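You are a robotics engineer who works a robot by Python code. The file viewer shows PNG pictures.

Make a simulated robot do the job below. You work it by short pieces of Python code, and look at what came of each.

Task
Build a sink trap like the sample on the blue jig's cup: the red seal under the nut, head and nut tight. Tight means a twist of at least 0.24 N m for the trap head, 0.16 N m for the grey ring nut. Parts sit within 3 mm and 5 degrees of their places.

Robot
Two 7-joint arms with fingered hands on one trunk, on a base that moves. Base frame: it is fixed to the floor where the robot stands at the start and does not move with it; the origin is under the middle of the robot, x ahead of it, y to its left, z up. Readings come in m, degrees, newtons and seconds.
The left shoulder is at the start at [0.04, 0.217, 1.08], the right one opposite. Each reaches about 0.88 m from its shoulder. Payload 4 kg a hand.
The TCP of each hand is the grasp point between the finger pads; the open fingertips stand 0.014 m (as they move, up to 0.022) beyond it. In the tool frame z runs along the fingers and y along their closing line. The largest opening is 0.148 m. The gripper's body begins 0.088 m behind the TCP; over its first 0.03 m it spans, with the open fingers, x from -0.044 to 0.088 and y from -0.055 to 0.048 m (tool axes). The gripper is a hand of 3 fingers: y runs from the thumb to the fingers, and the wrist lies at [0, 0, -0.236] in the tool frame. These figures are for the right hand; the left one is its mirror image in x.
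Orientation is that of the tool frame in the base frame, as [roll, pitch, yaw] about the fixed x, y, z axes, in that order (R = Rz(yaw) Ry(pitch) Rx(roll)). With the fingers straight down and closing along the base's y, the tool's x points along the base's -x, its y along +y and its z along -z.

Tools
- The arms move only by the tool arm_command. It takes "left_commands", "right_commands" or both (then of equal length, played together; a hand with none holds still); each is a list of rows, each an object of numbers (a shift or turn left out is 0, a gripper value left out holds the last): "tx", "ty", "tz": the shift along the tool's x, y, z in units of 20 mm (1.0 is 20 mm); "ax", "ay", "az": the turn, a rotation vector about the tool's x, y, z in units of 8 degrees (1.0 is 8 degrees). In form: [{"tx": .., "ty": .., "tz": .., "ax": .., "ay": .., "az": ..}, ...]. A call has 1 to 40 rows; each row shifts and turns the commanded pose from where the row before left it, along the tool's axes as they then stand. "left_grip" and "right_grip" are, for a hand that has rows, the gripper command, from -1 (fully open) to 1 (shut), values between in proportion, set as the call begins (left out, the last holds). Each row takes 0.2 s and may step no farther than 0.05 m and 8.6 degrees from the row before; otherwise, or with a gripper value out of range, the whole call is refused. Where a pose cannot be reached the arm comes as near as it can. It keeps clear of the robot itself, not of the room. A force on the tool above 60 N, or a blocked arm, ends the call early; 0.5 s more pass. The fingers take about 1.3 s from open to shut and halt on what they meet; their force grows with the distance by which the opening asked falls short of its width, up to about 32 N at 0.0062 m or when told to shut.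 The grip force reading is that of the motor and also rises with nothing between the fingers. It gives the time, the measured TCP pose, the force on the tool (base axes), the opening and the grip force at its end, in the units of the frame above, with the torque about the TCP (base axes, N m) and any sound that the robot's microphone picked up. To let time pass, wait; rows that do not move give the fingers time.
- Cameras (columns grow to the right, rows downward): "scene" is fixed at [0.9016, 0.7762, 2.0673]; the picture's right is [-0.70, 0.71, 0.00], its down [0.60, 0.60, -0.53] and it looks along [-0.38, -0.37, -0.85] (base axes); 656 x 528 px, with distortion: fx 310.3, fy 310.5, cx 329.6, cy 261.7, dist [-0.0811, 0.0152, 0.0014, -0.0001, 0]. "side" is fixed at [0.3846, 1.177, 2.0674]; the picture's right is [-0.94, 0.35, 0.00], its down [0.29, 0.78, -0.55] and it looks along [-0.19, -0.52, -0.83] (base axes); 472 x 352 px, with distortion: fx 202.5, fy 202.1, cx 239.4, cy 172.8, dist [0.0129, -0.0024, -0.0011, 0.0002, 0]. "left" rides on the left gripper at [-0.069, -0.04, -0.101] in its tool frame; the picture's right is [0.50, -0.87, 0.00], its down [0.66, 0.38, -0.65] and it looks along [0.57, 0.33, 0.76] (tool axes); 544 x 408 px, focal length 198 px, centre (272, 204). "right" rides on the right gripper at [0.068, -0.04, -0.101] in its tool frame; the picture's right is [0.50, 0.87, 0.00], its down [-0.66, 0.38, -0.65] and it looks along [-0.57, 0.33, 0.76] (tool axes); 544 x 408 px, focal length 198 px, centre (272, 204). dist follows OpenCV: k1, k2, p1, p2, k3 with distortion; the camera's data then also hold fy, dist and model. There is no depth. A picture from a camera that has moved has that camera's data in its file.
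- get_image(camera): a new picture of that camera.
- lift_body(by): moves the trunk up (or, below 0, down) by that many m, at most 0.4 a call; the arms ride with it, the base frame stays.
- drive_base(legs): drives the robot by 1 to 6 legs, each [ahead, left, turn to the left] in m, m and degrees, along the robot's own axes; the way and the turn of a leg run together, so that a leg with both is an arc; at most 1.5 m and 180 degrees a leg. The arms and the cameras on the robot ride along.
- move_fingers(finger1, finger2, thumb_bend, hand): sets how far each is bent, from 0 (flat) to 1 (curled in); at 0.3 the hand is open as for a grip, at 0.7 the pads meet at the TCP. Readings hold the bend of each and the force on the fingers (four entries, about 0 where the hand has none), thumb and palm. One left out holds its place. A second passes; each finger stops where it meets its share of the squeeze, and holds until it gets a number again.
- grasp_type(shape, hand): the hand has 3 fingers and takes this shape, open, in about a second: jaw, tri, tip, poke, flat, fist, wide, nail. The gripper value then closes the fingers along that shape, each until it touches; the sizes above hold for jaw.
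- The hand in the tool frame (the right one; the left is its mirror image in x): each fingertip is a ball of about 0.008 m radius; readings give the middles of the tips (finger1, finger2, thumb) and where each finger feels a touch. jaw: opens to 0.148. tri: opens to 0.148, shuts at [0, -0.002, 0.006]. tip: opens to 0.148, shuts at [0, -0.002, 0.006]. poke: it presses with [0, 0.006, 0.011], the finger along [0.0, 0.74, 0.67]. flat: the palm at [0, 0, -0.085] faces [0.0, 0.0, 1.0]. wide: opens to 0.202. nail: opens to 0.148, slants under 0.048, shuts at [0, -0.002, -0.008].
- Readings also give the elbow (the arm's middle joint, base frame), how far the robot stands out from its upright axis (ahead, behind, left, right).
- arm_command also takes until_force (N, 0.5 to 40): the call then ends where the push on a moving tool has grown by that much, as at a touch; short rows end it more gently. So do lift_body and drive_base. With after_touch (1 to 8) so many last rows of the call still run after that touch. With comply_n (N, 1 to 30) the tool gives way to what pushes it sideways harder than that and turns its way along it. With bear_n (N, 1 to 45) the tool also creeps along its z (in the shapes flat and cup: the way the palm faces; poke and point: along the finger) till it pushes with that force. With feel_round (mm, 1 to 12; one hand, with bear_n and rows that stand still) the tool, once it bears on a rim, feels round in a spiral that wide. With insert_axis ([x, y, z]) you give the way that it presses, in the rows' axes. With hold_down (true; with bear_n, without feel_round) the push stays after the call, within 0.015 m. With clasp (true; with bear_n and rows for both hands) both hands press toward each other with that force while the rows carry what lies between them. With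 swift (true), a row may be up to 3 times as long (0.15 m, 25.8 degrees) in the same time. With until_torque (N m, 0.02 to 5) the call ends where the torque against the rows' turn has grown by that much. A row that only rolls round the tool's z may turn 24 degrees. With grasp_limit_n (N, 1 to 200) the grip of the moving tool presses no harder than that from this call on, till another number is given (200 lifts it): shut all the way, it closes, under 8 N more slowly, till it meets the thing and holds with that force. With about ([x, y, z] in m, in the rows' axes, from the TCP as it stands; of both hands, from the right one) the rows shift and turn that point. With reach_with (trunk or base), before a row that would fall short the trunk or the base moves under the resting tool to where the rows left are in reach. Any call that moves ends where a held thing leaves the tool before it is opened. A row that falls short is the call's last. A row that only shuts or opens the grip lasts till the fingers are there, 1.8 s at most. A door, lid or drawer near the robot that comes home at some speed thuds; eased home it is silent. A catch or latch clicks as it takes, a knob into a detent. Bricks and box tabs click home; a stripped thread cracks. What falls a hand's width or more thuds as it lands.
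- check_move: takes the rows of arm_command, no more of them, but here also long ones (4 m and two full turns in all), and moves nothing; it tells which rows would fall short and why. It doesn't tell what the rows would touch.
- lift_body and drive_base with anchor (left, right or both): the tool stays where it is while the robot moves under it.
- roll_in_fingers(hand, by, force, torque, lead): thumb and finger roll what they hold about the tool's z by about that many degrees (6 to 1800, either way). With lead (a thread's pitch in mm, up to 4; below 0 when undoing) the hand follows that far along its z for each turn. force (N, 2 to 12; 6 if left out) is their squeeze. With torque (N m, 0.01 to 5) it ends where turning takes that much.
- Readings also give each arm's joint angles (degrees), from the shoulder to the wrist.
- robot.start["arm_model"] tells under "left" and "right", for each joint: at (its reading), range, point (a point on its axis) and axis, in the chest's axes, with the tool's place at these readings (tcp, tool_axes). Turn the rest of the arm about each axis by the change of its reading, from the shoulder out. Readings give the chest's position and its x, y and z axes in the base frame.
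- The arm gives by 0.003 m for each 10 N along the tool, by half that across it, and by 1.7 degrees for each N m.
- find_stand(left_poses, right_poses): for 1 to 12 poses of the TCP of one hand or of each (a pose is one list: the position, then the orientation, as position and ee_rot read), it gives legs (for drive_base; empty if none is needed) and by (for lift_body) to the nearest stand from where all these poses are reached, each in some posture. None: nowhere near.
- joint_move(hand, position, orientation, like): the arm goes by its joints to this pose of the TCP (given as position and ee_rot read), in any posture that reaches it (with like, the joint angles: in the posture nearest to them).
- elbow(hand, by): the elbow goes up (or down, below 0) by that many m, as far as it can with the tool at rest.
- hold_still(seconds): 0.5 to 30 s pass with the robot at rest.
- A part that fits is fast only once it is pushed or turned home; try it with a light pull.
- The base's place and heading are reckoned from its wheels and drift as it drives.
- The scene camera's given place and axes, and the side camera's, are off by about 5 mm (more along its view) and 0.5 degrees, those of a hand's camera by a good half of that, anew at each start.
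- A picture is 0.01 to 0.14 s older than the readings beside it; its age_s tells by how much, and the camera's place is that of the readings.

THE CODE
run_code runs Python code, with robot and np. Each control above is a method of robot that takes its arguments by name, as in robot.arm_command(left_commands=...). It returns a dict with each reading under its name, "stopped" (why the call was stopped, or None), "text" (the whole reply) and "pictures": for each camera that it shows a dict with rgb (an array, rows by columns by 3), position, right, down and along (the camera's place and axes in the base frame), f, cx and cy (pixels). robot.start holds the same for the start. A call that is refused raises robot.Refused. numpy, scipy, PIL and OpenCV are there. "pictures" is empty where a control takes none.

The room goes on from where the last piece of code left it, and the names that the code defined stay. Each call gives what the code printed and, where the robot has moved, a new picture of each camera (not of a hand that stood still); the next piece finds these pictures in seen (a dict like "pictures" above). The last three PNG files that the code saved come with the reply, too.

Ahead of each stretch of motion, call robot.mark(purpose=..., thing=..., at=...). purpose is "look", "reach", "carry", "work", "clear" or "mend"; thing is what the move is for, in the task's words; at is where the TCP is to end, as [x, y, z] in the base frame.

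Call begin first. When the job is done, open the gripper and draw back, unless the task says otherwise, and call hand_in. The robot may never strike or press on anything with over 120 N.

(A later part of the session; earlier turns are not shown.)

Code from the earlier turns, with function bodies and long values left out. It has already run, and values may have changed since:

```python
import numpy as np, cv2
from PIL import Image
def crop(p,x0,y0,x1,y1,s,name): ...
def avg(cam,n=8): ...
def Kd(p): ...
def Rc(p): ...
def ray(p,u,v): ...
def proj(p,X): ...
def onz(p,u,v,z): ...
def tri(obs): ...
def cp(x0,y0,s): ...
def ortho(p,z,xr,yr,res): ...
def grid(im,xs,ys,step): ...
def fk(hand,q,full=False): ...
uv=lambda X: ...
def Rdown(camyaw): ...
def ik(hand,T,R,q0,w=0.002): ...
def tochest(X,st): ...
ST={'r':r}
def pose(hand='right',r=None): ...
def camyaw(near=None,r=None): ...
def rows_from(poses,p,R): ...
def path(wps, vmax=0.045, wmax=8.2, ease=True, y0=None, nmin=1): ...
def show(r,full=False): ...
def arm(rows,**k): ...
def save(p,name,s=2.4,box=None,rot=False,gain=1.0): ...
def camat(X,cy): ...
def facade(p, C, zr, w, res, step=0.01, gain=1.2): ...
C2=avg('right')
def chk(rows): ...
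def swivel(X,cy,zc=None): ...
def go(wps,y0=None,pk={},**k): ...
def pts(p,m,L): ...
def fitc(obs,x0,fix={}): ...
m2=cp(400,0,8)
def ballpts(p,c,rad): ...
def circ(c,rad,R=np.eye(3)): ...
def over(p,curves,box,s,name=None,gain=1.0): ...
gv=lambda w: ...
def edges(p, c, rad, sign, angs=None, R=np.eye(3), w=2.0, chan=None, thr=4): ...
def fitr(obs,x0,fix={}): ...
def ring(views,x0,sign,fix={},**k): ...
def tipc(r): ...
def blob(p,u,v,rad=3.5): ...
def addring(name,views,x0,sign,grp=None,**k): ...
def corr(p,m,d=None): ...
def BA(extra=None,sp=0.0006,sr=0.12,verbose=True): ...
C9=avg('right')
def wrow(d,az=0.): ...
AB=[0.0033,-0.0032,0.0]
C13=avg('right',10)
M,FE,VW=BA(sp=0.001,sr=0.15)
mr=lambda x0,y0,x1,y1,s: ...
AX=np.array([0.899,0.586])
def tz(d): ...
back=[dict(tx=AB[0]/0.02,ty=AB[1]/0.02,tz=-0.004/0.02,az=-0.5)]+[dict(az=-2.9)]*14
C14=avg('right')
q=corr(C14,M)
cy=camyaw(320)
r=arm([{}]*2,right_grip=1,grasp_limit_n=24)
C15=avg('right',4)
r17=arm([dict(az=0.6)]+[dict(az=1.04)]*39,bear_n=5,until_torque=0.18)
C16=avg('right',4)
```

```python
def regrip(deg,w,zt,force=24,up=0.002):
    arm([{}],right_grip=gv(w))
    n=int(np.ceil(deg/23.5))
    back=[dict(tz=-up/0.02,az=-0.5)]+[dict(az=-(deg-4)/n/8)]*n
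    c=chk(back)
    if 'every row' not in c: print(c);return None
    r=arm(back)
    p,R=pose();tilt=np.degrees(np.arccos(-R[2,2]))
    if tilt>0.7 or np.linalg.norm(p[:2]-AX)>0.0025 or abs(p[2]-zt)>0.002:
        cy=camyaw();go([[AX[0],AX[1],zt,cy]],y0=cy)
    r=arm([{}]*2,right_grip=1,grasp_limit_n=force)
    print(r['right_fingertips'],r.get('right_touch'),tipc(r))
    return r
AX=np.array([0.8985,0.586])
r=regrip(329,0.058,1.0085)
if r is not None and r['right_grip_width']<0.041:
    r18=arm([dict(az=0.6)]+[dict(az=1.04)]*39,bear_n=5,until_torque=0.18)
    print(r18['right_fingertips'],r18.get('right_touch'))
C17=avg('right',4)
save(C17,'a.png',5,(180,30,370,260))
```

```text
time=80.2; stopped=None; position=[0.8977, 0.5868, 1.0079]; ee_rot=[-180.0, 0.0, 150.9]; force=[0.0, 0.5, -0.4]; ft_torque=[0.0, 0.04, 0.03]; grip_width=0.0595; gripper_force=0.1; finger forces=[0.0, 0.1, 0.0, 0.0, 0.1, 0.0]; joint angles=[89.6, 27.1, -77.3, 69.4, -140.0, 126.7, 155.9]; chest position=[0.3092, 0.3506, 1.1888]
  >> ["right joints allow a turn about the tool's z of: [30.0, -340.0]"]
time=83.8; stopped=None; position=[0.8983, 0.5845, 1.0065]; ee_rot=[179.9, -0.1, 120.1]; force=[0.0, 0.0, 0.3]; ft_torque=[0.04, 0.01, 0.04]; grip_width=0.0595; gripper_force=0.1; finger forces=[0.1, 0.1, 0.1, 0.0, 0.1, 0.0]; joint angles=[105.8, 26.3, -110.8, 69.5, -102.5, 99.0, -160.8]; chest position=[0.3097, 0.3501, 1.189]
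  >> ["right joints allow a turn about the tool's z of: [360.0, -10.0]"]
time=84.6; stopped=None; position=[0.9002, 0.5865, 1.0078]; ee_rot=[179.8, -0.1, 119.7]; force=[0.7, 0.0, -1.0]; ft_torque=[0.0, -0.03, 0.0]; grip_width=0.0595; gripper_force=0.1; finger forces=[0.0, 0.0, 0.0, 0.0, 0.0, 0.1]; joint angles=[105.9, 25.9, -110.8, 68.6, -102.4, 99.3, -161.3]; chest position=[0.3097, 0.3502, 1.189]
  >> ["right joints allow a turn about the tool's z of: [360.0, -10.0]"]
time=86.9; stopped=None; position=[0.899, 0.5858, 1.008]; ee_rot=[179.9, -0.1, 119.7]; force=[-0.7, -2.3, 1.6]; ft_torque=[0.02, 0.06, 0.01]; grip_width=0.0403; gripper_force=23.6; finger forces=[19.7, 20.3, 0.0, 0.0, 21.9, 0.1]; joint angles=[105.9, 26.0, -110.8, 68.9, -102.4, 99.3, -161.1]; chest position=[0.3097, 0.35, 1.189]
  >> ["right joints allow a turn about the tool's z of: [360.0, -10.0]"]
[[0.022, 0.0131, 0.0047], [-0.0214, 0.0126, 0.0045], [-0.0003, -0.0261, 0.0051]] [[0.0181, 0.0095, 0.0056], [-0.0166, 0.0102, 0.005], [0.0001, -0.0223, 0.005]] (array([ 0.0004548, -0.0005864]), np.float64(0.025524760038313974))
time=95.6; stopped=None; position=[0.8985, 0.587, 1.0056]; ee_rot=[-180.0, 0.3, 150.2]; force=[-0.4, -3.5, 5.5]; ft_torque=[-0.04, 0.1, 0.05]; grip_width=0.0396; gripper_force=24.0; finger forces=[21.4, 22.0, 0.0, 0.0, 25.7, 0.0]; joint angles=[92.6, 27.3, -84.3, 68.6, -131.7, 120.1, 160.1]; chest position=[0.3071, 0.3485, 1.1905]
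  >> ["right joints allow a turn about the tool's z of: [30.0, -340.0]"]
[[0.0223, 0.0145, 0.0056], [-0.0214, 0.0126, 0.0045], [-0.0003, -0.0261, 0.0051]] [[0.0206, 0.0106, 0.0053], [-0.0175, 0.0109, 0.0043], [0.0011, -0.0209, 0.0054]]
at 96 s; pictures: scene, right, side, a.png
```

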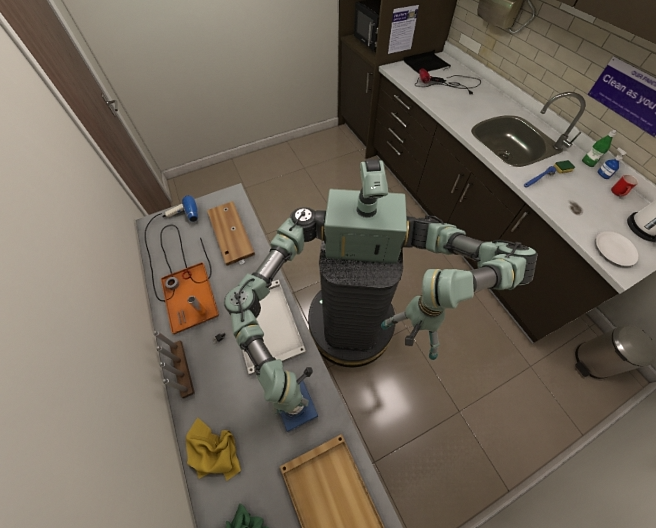

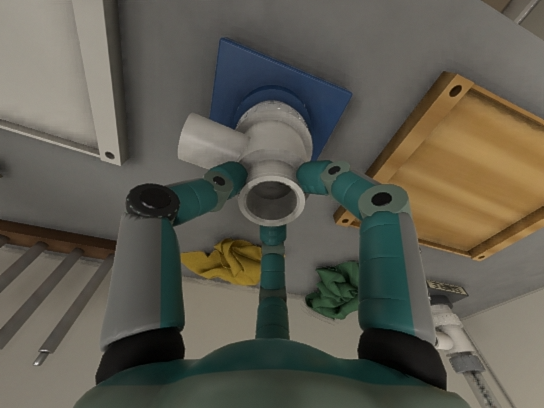

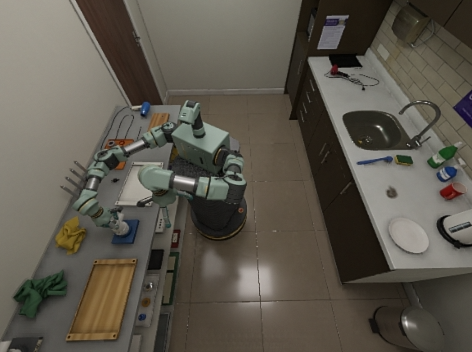

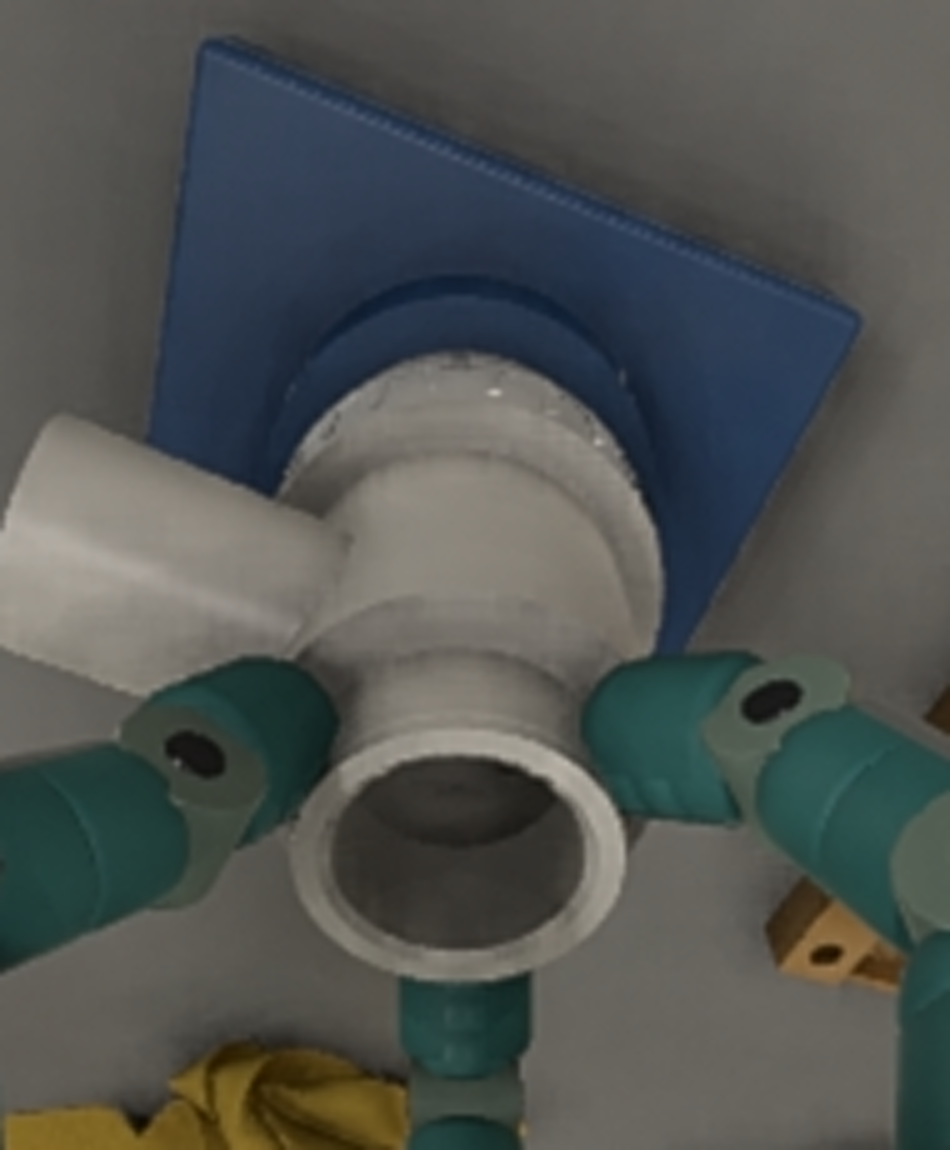

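```python
r=regrip(329,0.058,1.0055,up=0.004)
if r is not None and r['right_grip_width']<0.042:
    r19=arm([dict(az=0.6)]+[dict(az=1.0)]*39,bear_n=5,until_torque=0.18)
    print(r19['right_fingertips'],r19.get('right_touch'))
C18=avg('right',4)
save(C18,'a.png',5,(180,30,370,260))
```

```text
time=98.7; stopped=None; position=[0.8994, 0.5865, 1.0043]; ee_rot=[-179.9, 0.3, 150.3]; force=[0.1, -0.3, -0.8]; ft_torque=[-0.02, 0.01, -0.02]; grip_width=0.0574; gripper_force=0.1; finger forces=[0.0, 0.0, 0.1, 0.0, 0.0, 0.1]; joint angles=[92.6, 27.6, -84.3, 69.2, -131.7, 120.1, 160.3]; chest position=[0.3097, 0.3503, 1.19]
  >> ["right joints allow a turn about the tool's z of: [30.0, -340.0]"]
time=102.3; stopped=None; position=[0.8991, 0.588, 1.0031]; ee_rot=[179.7, -0.1, 119.5]; force=[0.4, 0.6, -0.6]; ft_torque=[0.01, 0.0, -0.01]; grip_width=0.0574; gripper_force=0.1; finger forces=[0.1, 0.0, 0.0, 0.0, 0.0, 0.0]; joint angles=[106.7, 25.5, -113.3, 69.2, -99.8, 96.7, -159.8]; chest position=[0.3096, 0.3504, 1.19]
  >> ["right joints allow a turn about the tool's z of: [350.0, -10.0]"]
time=103.1; stopped=None; position=[0.8968, 0.5863, 1.0073]; ee_rot=[-179.8, 0.0, 119.5]; force=[-0.2, 0.0, 0.1]; ft_torque=[-0.02, 0.02, 0.02]; grip_width=0.0574; gripper_force=0.1; finger forces=[0.1, 0.0, 0.0, 0.1, 0.0, 0.0]; joint angles=[107.1, 25.6, -113.4, 69.3, -99.6, 97.3, -160.2]; chest position=[0.3096, 0.3502, 1.19]
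  >> ["right joints allow a turn about the tool's z of: [360.0, -10.0]"]
time=105.4; stopped=None; position=[0.8974, 0.586, 1.0062]; ee_rot=[-179.6, 0.1, 119.5]; force=[-1.0, 0.4, 0.1]; ft_torque=[0.01, 0.03, -0.05]; grip_width=0.038; gripper_force=16.9; finger forces=[13.8, 15.0, 0.0, 0.0, 15.5, 0.1]; joint angles=[107.0, 25.6, -113.5, 69.2, -99.5, 97.5, -160.3]; chest position=[0.3098, 0.3505, 1.19]
  >> ["right joints allow a turn about the tool's z of: [360.0, -10.0]"]
[[0.022, 0.0133, 0.0044], [-0.0231, 0.0142, 0.0049], [0.0005, -0.0252, 0.0059]] [[0.0181, 0.0109, 0.0047], [-0.0178, 0.0108, 0.0051], [-0.0013, -0.0198, 0.0043]] (array([-0.00080874,  0.0007841 ]), np.float64(0.026017041099431742))
time=108.3; stopped=stopped in row 12 (right hand): the torque grew by the amount asked; the commanded pose is now the measured one; position=[0.8972, 0.5872, 1.0044]; ee_rot=[180.0, 0.0, 39.8]; force=[-0.8, 0.6, 0.7]; ft_torque=[0.01, -0.01, 0.12]; grip_width=0.0382; gripper_force=24.1; finger forces=[21.8, 23.4, 0.1, 0.0, 22.7, 0.1]; joint angles=[105.3, 26.0, -110.1, 69.3, -103.2, 99.4, -80.7]; chest position=[0.3095, 0.3501, 1.19]
  >> ["right joints allow a turn about the tool's z of: [260.0, -90.0]", 'stopped in row 12 (right hand): the torque grew by the amount asked; the commanded pose is now the measured one']
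[[0.022, 0.0133, 0.0044], [-0.0225, 0.013, 0.0055], [0.0001, -0.0244, 0.0042]] [[0.0191, 0.0099, 0.0046], [-0.0176, 0.0116, 0.0049], [0.0001, -0.0199, 0.0048]]
at 108 s; pictures: scene, right, side, a.png
```

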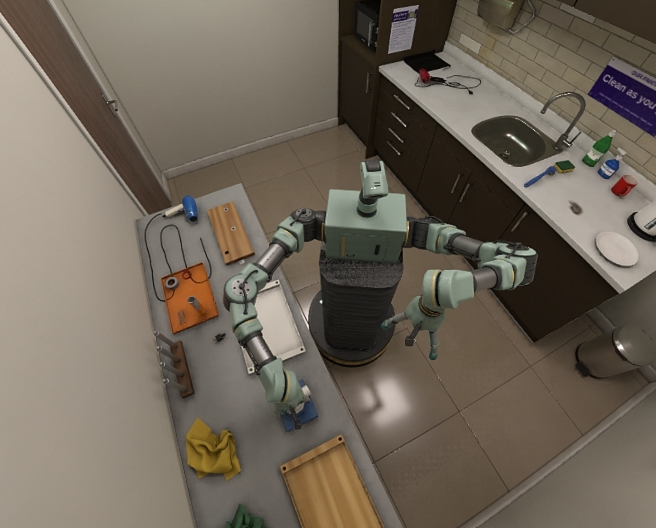

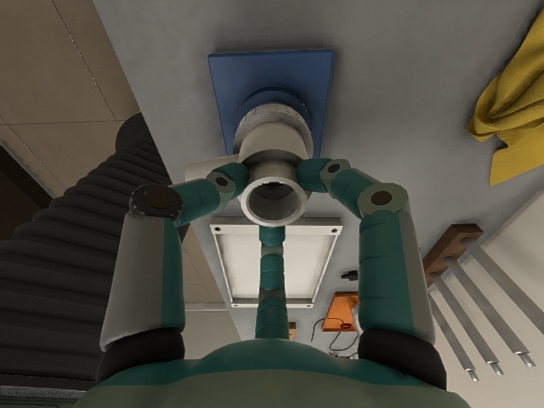

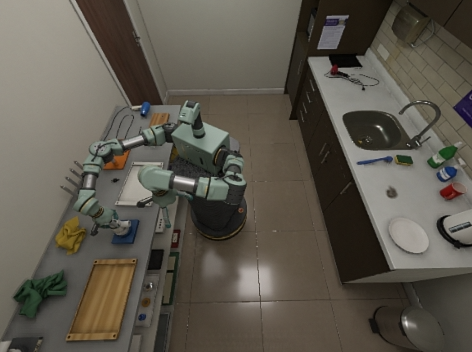

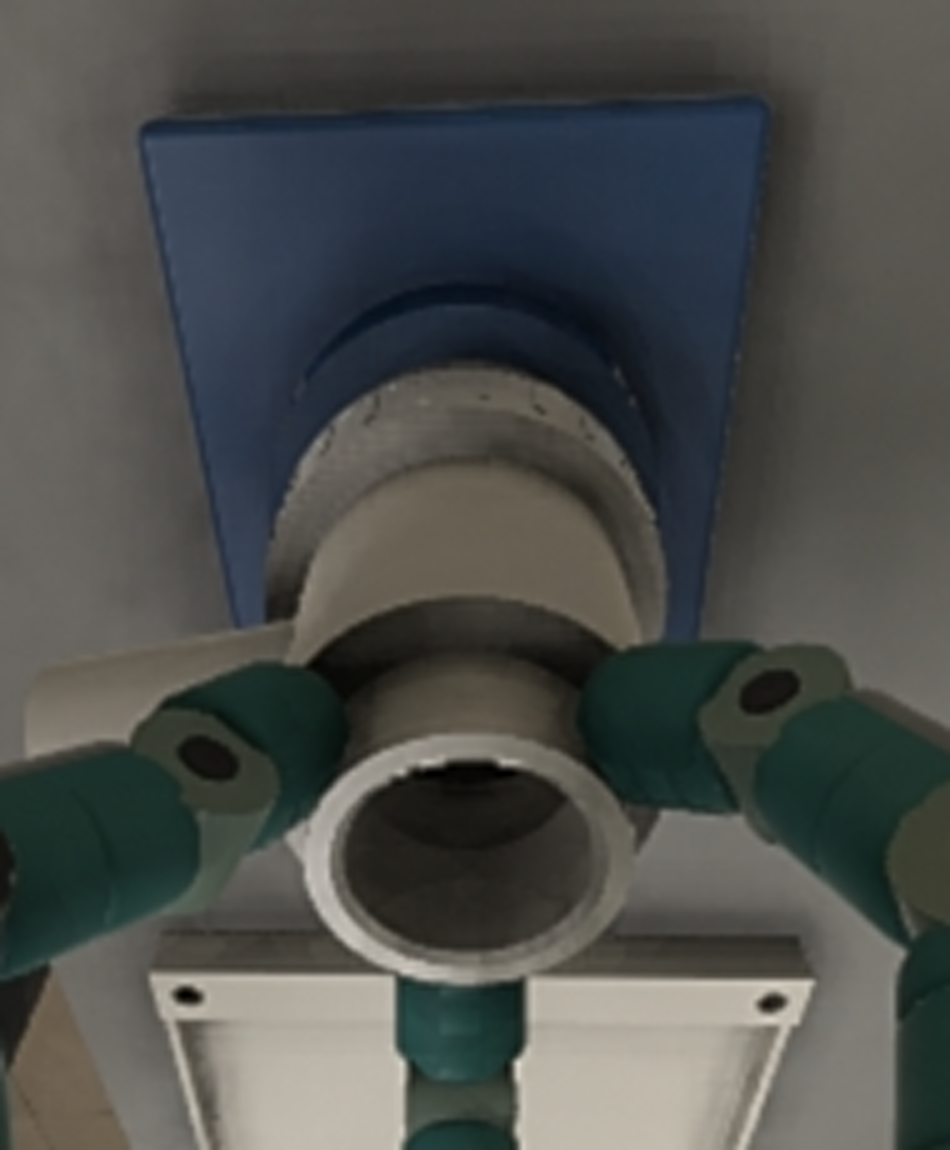

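```python
def tighten(goal,step=2.0,nmax=15,about=None):
    log=[]
    for i in range(nmax):
        k=dict(about=about) if about is not None else {}
        r=robot.arm_command(right_commands=[dict(az=step/2/8)]*2,**k);ST['r']=r
        t=r['right_ft_torque'][2];log.append((r['right_ee_rot'][2],t,r['right_force']))
        print(log[-1],r['right_gripper_force'],r['stopped'],[l for l in r['text'].split('\n') if 'sound' in l or 'heard' in l])
        if t>=goal or r['stopped']: break
    return r
r20=tighten(0.34,step=3.0,nmax=10)
C19=avg('right',4)
save(C19,'a.png',5,(180,30,370,260))
```

```text
(37.4, 0.27, [0.6, 1.5, 3.0]) 23.3 None []
(34.7, 0.33, [0.7, 0.6, 4.2]) 24.2 None []
(31.8, 0.37, [-0.6, 1.8, 1.3]) 24.0 None []
at 111 s; pictures: scene, right, side, a.png
```

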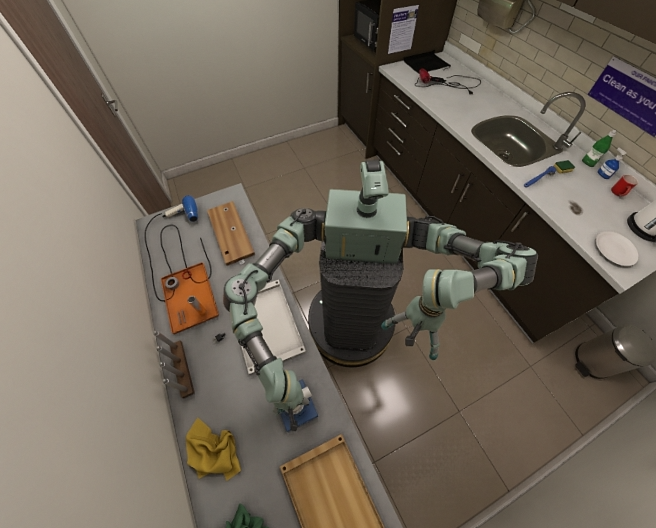

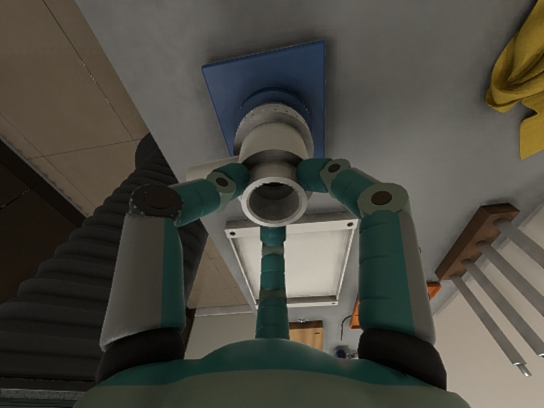

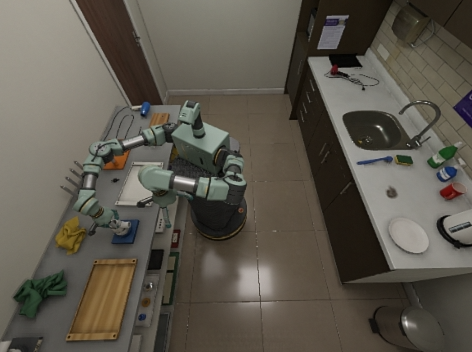

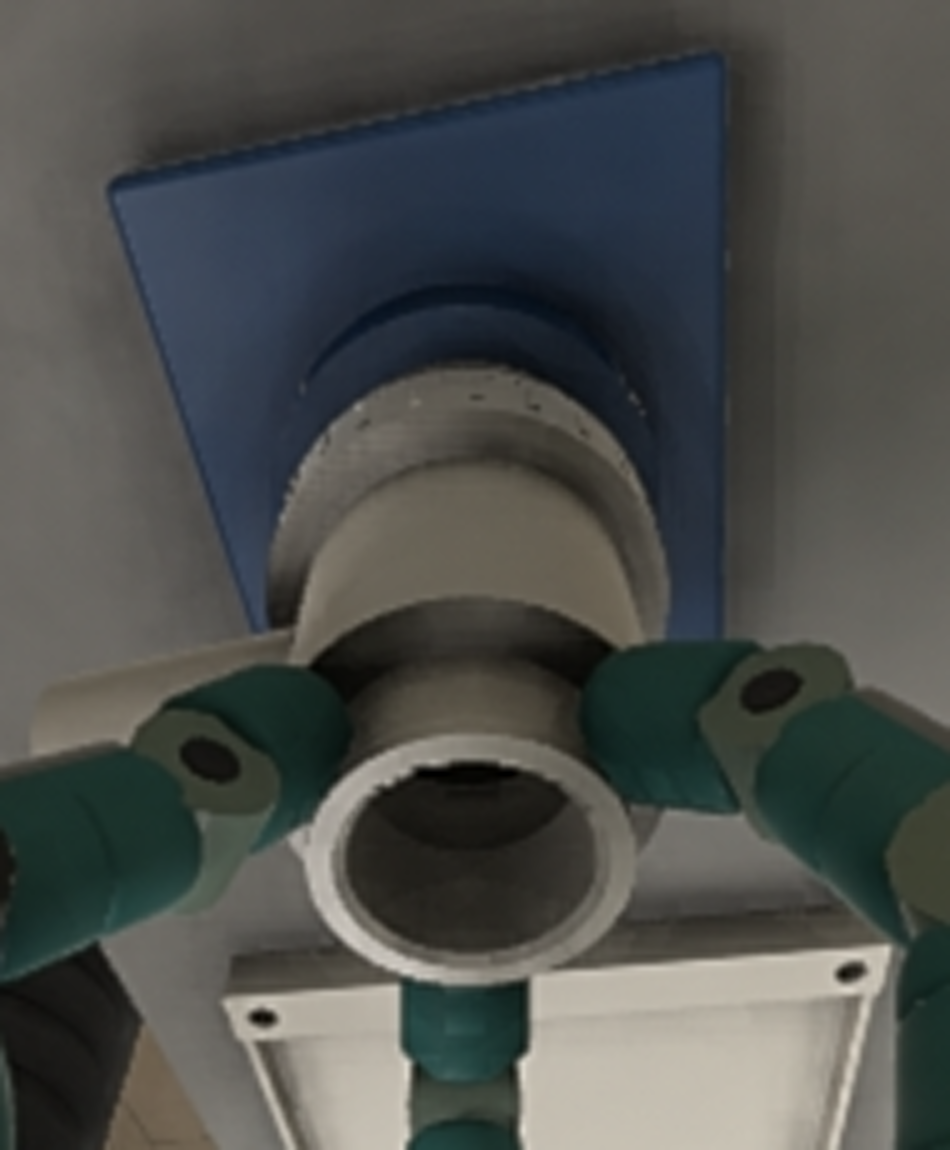

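```python
q19=corr(C19,M);p19,R19=pose()
x,e,n,o19=ring([q19],[0.898,0.586,1.008,0.0216],-1,{'z':1.008},angs=np.arange(0,360,6),w=3);print('neck',x,e,n)
q2=corr(C2,M)
po2=pts(q2,m2,[(222,5),(245,65),(310,100),(400,72),(478,5)])
print(fitc(po2,[.93,.035,.983,.016],{'z':.983}))
print(tri([(corr(C9,M),45,326),(corr(C15,M),19,324),(corr(C13,M),0,0)][:2]))
robot.mark(purpose='clear',thing='trap head',at=[0.898,0.586,1.045])
arm([{}],right_grip=gv(0.068))
robot.mark(purpose='reach',thing='chrome pipe',at=[0.935,0.035,0.945])
go([[0.8975,0.583,1.04,242],[0.905,0.50,1.06,242],[0.935,0.25,1.05,242],[0.935,0.036,1.03,242]],y0=242)
C20=avg('right');r21=ST['r']
save(C20,'a.png',2.4)
```

```text
neck [0.8987 0.5848 1.008  0.0214] 0.11 56
(array([0.94  , 0.0335, 0.983 , 0.0155]), 0.05)
(array([0.9437, 0.0337, 0.9822]), [0.0023, 0.0023])
time=112.8; stopped=None; position=[0.8969, 0.5859, 1.0025]; ee_rot=[179.9, 0.0, 30.9]; force=[0.6, 0.0, 0.1]; ft_torque=[0.0, -0.01, 0.01]; grip_width=0.0688; gripper_force=0.1; finger forces=[0.0, 0.0, 0.1, 0.0, 0.0, 0.1]; joint angles=[105.0, 26.2, -109.7, 69.3, -103.6, 99.7, -71.8]; chest position=[0.3084, 0.3501, 1.1891]
  >> ["right joints allow a turn about the tool's z of: [270.0, -100.0]"]
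time=117.2; stopped=None; position=[0.9339, 0.0373, 1.0352]; ee_rot=[180.0, 0.1, 32.1]; force=[-0.5, 0.7, -0.5]; ft_torque=[-0.03, 0.02, 0.0]; grip_width=0.0684; gripper_force=0.0; finger forces=[0.1, 0.0, 0.1, 0.1, 0.0, 0.1]; joint angles=[129.4, 98.5, -106.9, 92.4, -154.3, 146.9, -147.6]; chest position=[0.3096, 0.3476, 1.1917]
  >> ["right joints allow a turn about the tool's z of: [320.0, -30.0]"]
at 117 s; pictures: scene, right, side, a.png
```

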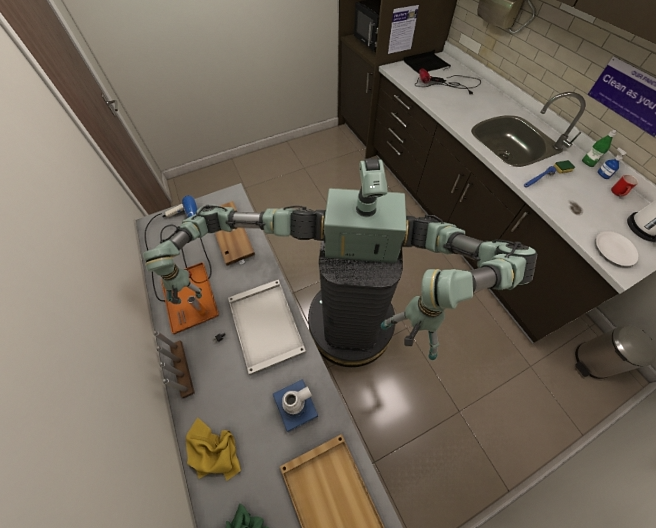

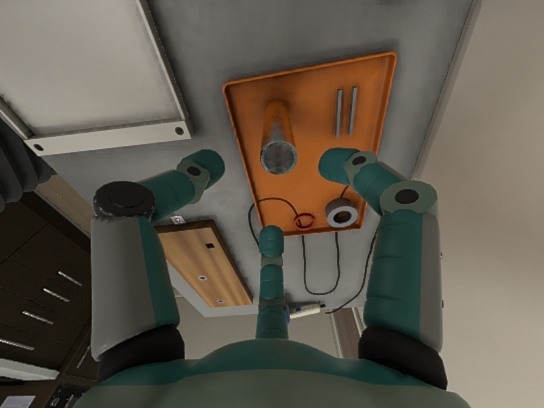

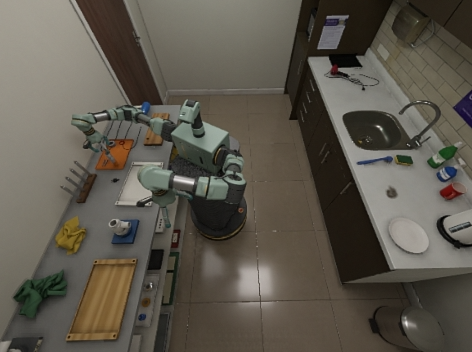

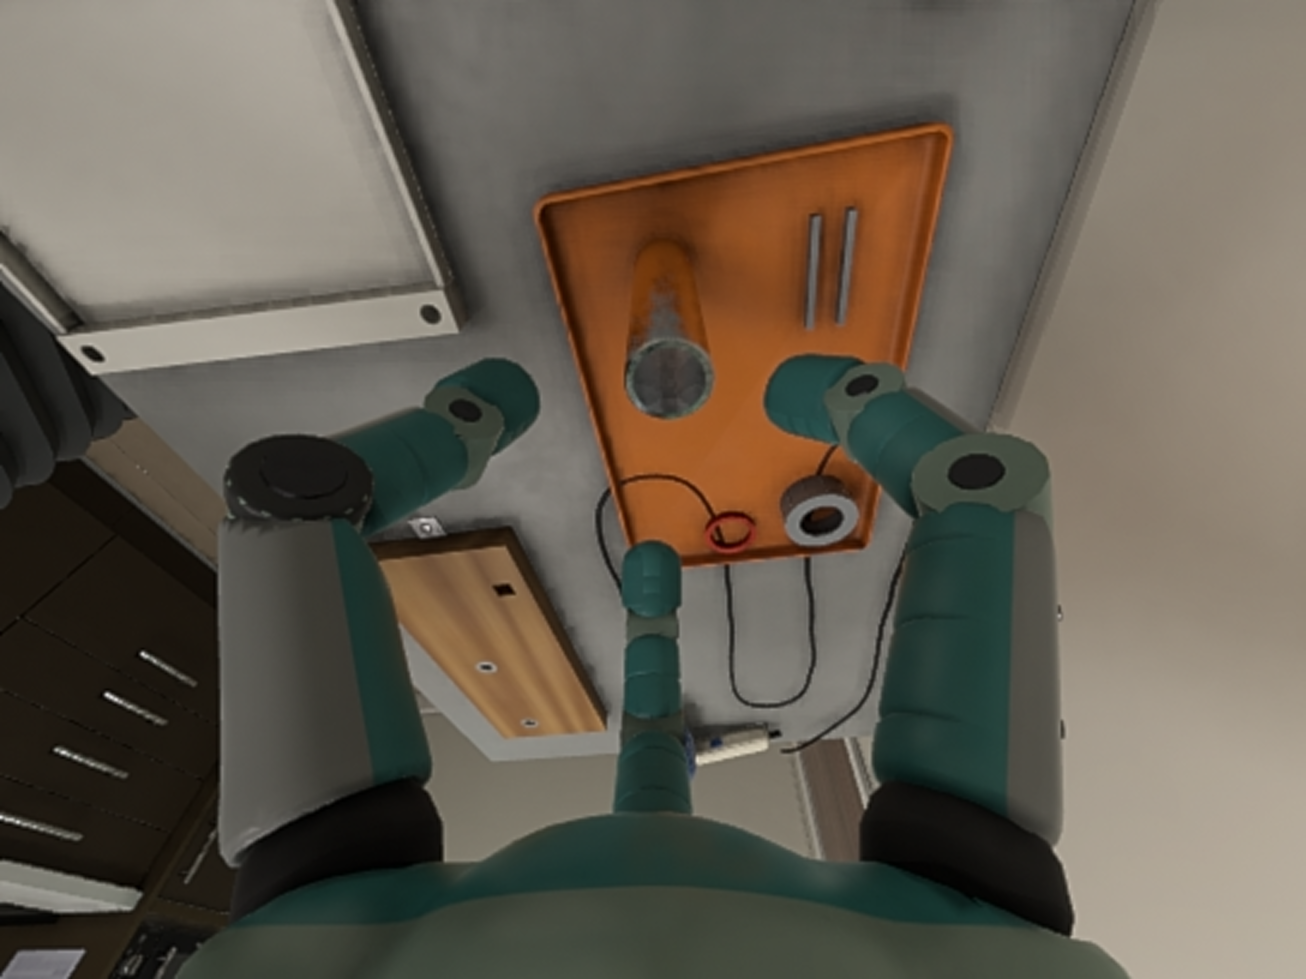

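```python
q20=corr(C20,M)
save(C20,'a.png',10,(245,90,315,185),gain=1.3)
x,e,n,o20=ring([q20],[0.94,0.0335,0.983,0.0155],0,{'z':0.983},w=3,chan=[1,0,-1]);print(x,e,n)
print(fitc(o20+po2,x))
p,R=pose();print((R.T@(C20['position']-p)).round(4))
```

```text
[0.9415 0.0352 0.983  0.016 ] 0.14 46
(array([0.9413, 0.0349, 0.9822, 0.0163]), 0.56)
[ 0.0689 -0.0391 -0.101 ]
at 117 s; pictures: a.png
```

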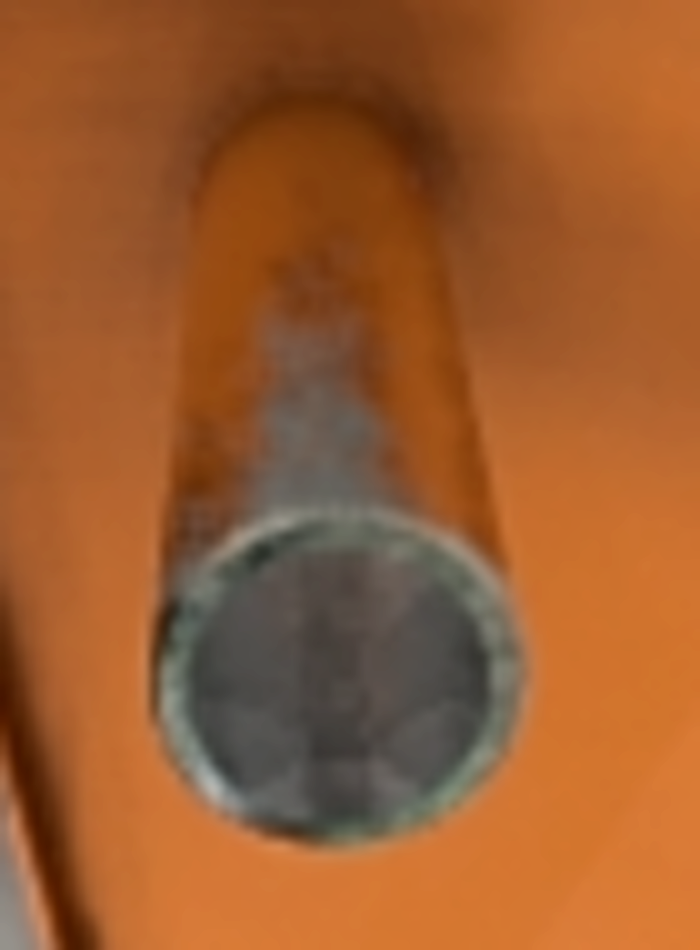

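```python
m20=cp(245,90,10)
o,rr=ray(q20,*m20(313,92));dxy=np.array([0.9415,0.0352])-o[:2];L=np.linalg.norm(dxy)-0.016
print('foot z',o[2]+rr[2]*L/np.linalg.norm(rr[:2]))
robot.mark(purpose='reach',thing='chrome pipe',at=[0.941,0.035,0.947])
go([[0.941,0.035,1.005,242],[0.941,0.035,0.947,242]],y0=242,pk=dict(vmax=0.02),right_grip=gv(0.058))
C21=avg('right',4);r22=ST['r'];q=corr(C21,M);p,R=pose()
over(q,[proj(q,circ([p[0],p[1],0.983],0.016)),proj(q,circ([p[0],p[1],0.855],0.016))],(180,70,370,300),5,'a.png',1.1);
x,e,n,o21=ring([q],[0.9415,0.0352,0.983,0.016],0,{'z':0.983},w=4,chan=[1,0,-1]);print(x,e,n,p)
```

```text
foot z 0.8550153646426006
time=118.8; stopped=None; position=[0.942, 0.0361, 0.9456]; ee_rot=[180.0, 0.1, 32.1]; force=[-0.1, -0.6, 1.6]; ft_torque=[0.02, -0.03, 0.0]; grip_width=0.0574; gripper_force=0.1; finger forces=[0.0, 0.0, 0.0, 0.0, 0.1, 0.0]; joint angles=[126.6, 100.9, -119.7, 91.8, -136.8, 119.0, -130.1]; chest position=[0.3072, 0.3484, 1.1912]
  >> ["right joints allow a turn about the tool's z of: [320.0, -40.0]"]
[0.9422 0.0335 0.983  0.0162] 0.53 28 [0.942  0.0361 0.9456]
at 119 s; pictures: scene, right, side, a.png
```

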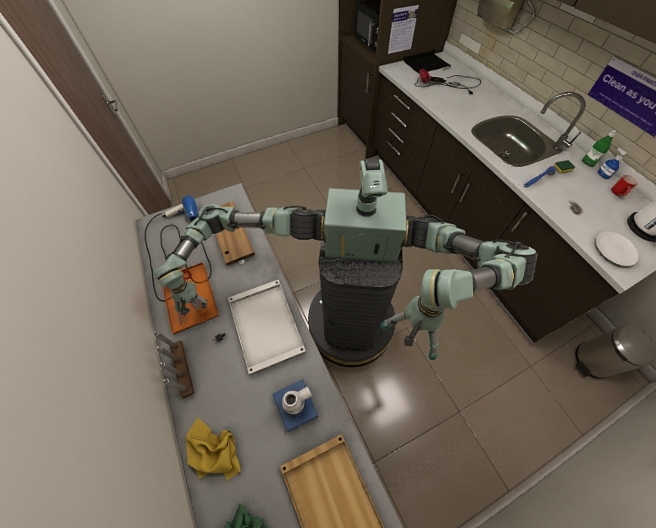

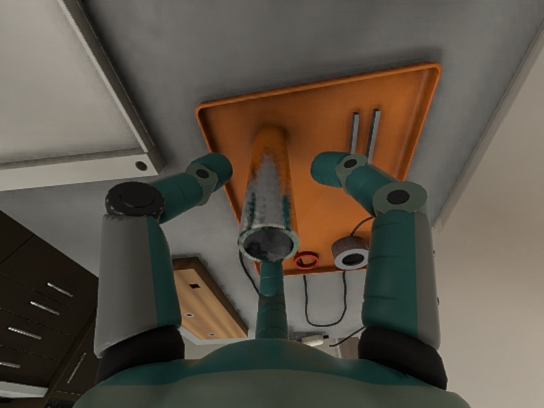

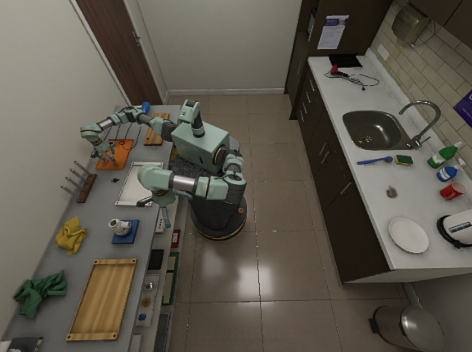

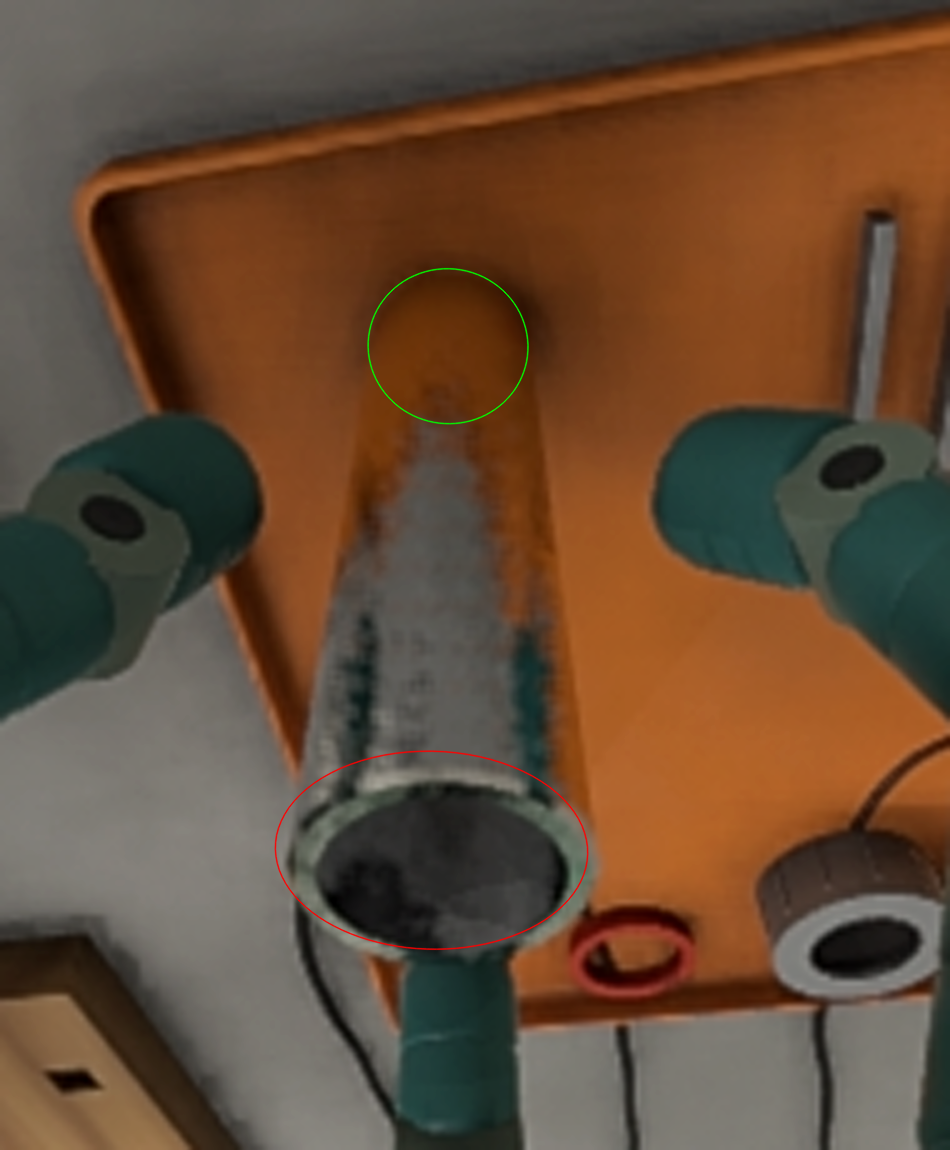

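```python
r23=arm([{}]*2,right_grip=1,grasp_limit_n=20)
print(r23['right_fingertips'],r23.get('right_touch'),tipc(r23))
C22=avg('right',6);q=corr(C22,M);p,R=pose()
Image.fromarray(np.hstack([over(C21,[],(220,110,325,275),6,gain=1.3),over(C22,[],(220,110,325,275),6,gain=1.3)])).save('a.png')
```

```text
time=120.6; stopped=None; position=[0.942, 0.0361, 0.9453]; ee_rot=[-179.9, 0.1, 32.1]; force=[0.4, 0.1, 0.0]; ft_torque=[-0.01, 0.01, -0.01]; grip_width=0.0276; gripper_force=17.3; finger forces=[15.1, 15.9, 0.1, 0.1, 16.1, 0.0]; joint angles=[126.6, 100.9, -119.7, 91.8, -136.8, 119.0, -130.1]; chest position=[0.3073, 0.3483, 1.1912]
  >> ["right joints allow a turn about the tool's z of: [320.0, -40.0]"]
[[0.0175, 0.0093, 0.0051], [-0.018, 0.0107, 0.0053], [0.0003, -0.0228, 0.005]] [[0.0133, 0.0075, 0.0051], [-0.0147, 0.0073, 0.0059], [-0.0009, -0.0169, 0.0045]] (array([-0.00070754, -0.00160203]), np.float64(0.021221898924534143))
at 121 s; pictures: scene, right, side, a.png
```

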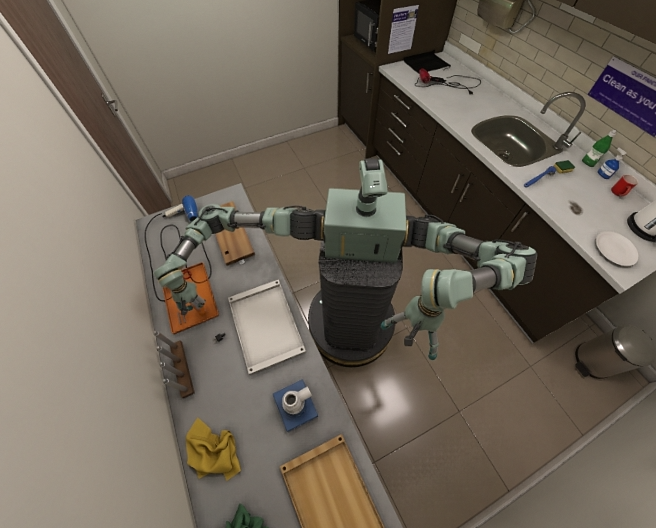

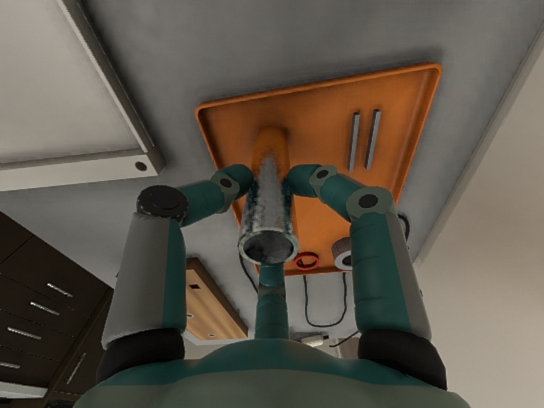

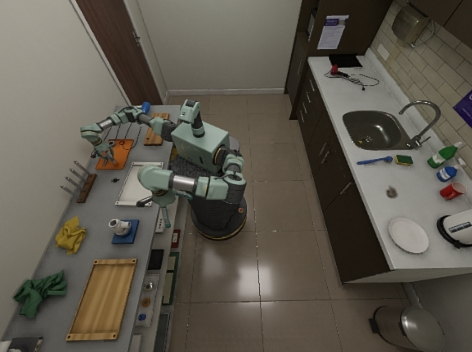

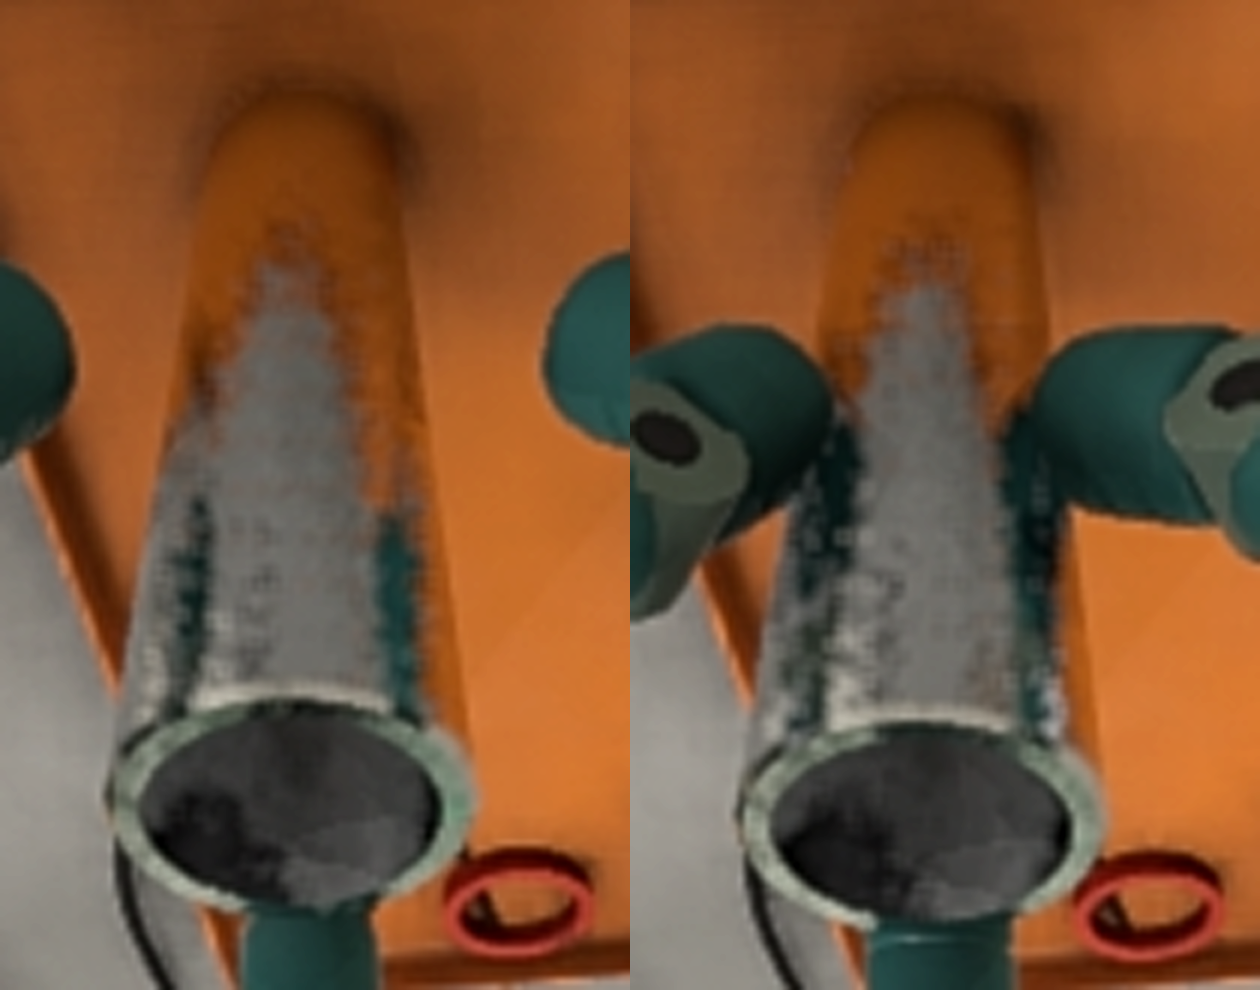

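```python
robot.mark(purpose='carry',thing='chrome pipe',at=[0.898,0.586,1.05])
r=go([[0.941,0.04,0.985,242],[0.935,0.12,1.025,242],[0.92,0.33,1.085,242],[0.903,0.52,1.125,242],[0.8985,0.586,1.115,242]],y0=242,pk=dict(vmax=0.04))
r24=ST['r'];print(r24['right_fingertips'],tipc(r24))
C23=avg('right',10);q=corr(C23,M);p,R=pose()
over(q,[],(225,95,320,275),6.5,'a.png',1.2);
```

```text
time=125.5; stopped=None; position=[0.8997, 0.5864, 1.1123]; ee_rot=[179.7, -0.3, 31.9]; force=[-0.4, -0.3, -0.5]; ft_torque=[-0.01, -0.01, 0.0]; grip_width=0.028; gripper_force=20.3; finger forces=[16.4, 19.2, 0.0, 0.0, 19.3, 0.0]; joint angles=[109.2, 24.5, -97.7, 61.5, -117.3, 121.9, -86.8]; chest position=[0.3093, 0.3519, 1.1928]
  >> ["right joints allow a turn about the tool's z of: [280.0, -80.0]"]
[[0.0175, 0.0093, 0.0051], [-0.018, 0.0107, 0.0053], [0.0003, -0.0228, 0.005]] (array([-0.00070754, -0.00160203]), np.float64(0.021221898924534143))
at 126 s; pictures: scene, right, side, a.png
```

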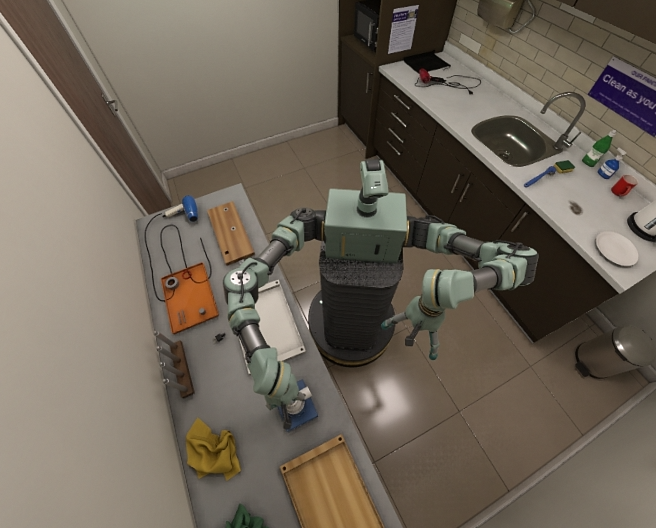

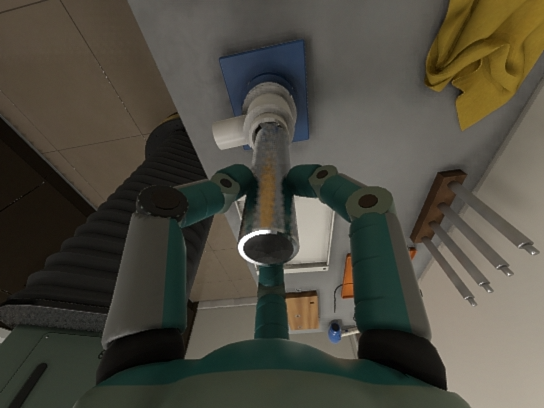

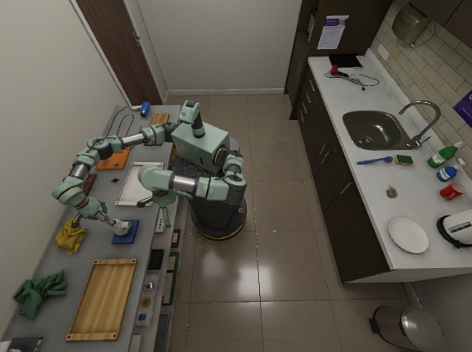

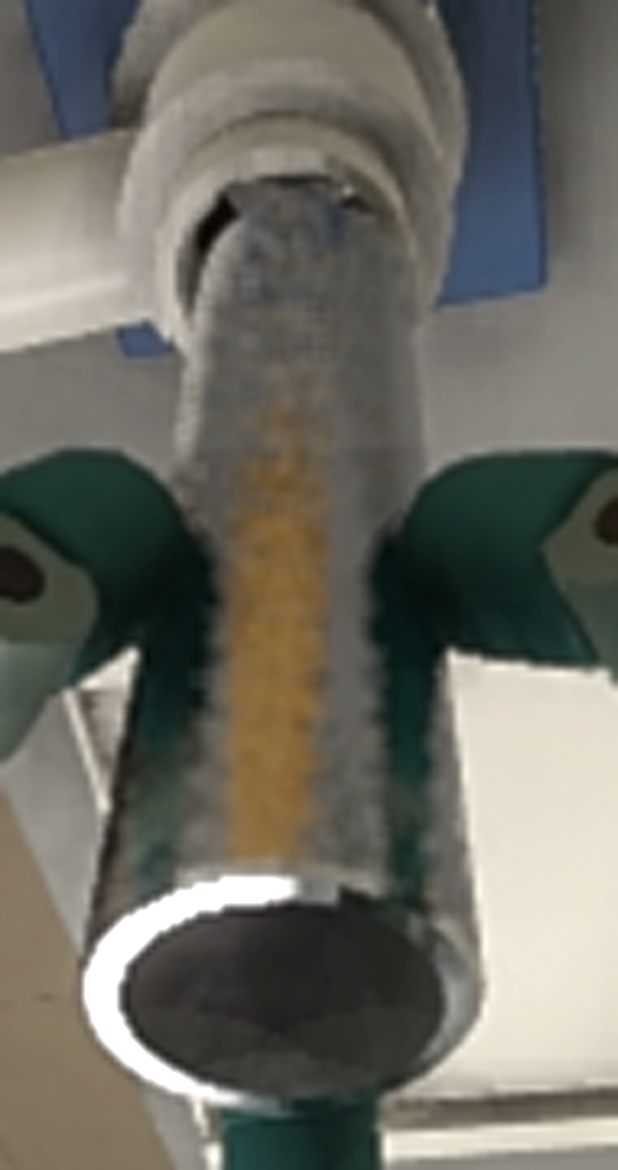

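```python
m23=cp(225,95,6.5)
# pipe top ring and foot, by hand-picked edge points
ptop=pts(q,m23,[(82,995),(280,872),(486,1000),(285,1118),(140,915),(425,915)])
zt=p[2]+0.0377
print('top',fitc(ptop,[.9,.586,zt,.016],{'z':zt}),fitc(ptop,[.9,.586,zt,.016],{'r':.016}))
# foot: from the picture on the tray, where the foot outline was plain
m22=cp(220,110,6)
foot22=[m22(u-630,v) for u,v in [(937,93),(870,130),(1005,130),(843,190),(1033,190)]]
zf=p[2]-0.0903
print('foot(22)',fitc([(q,)+f for f in foot22],[.9,.586,zf,.016],{'z':zf,'r':.016}))
print('foot(23)',fitc(pts(q,m23,[(200,290),(215,250),(240,218),(418,280),(395,225)]),[.9,.586,zf,.016],{'z':zf,'r':.016}))
nk=pts(q,m23,[(157,270),(180,200),(230,160),(288,148),(350,162),(400,205),(418,255),(175,335)])
print('neck',fitc(nk,[.9,.586,1.008,.0215],{'z':1.008}),fitc(nk,[.9,.586,1.008,.0215],{'z':1.008,'r':.0215}))
print(p,(R.T@(C23['position']-p)).round(4))
cv=[proj(q,circ([0.8987,0.5855,1.008],0.0215)),proj(q,circ([0.8987,0.5855,1.008],0.0165)),proj(q,circ([0.8987,0.5855,zf],0.016))]
Image.fromarray(np.hstack([over(q,[],(240,105,300,165),11,gain=1.3),over(q,cv,(240,105,300,165),11,gain=1.3)])).save('a.png')
```

```text
top (array([0.8986, 0.5813, 1.15  , 0.0165]), 0.25) (array([0.8999, 0.5834, 1.1518, 0.016 ]), 0.24)
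foot(22) (array([0.9025, 0.5854, 1.022 , 0.016 ]), 0.49)
foot(23) (array([0.905 , 0.5867, 1.022 , 0.016 ]), 0.59)
neck (array([0.8999, 0.5848, 1.008 , 0.0215]), 0.16) (array([0.8999, 0.5848, 1.008 , 0.0215]), 0.16)
[0.8997 0.5864 1.1123] [ 0.0708 -0.0382 -0.1029]
at 126 s; pictures: a.png
```

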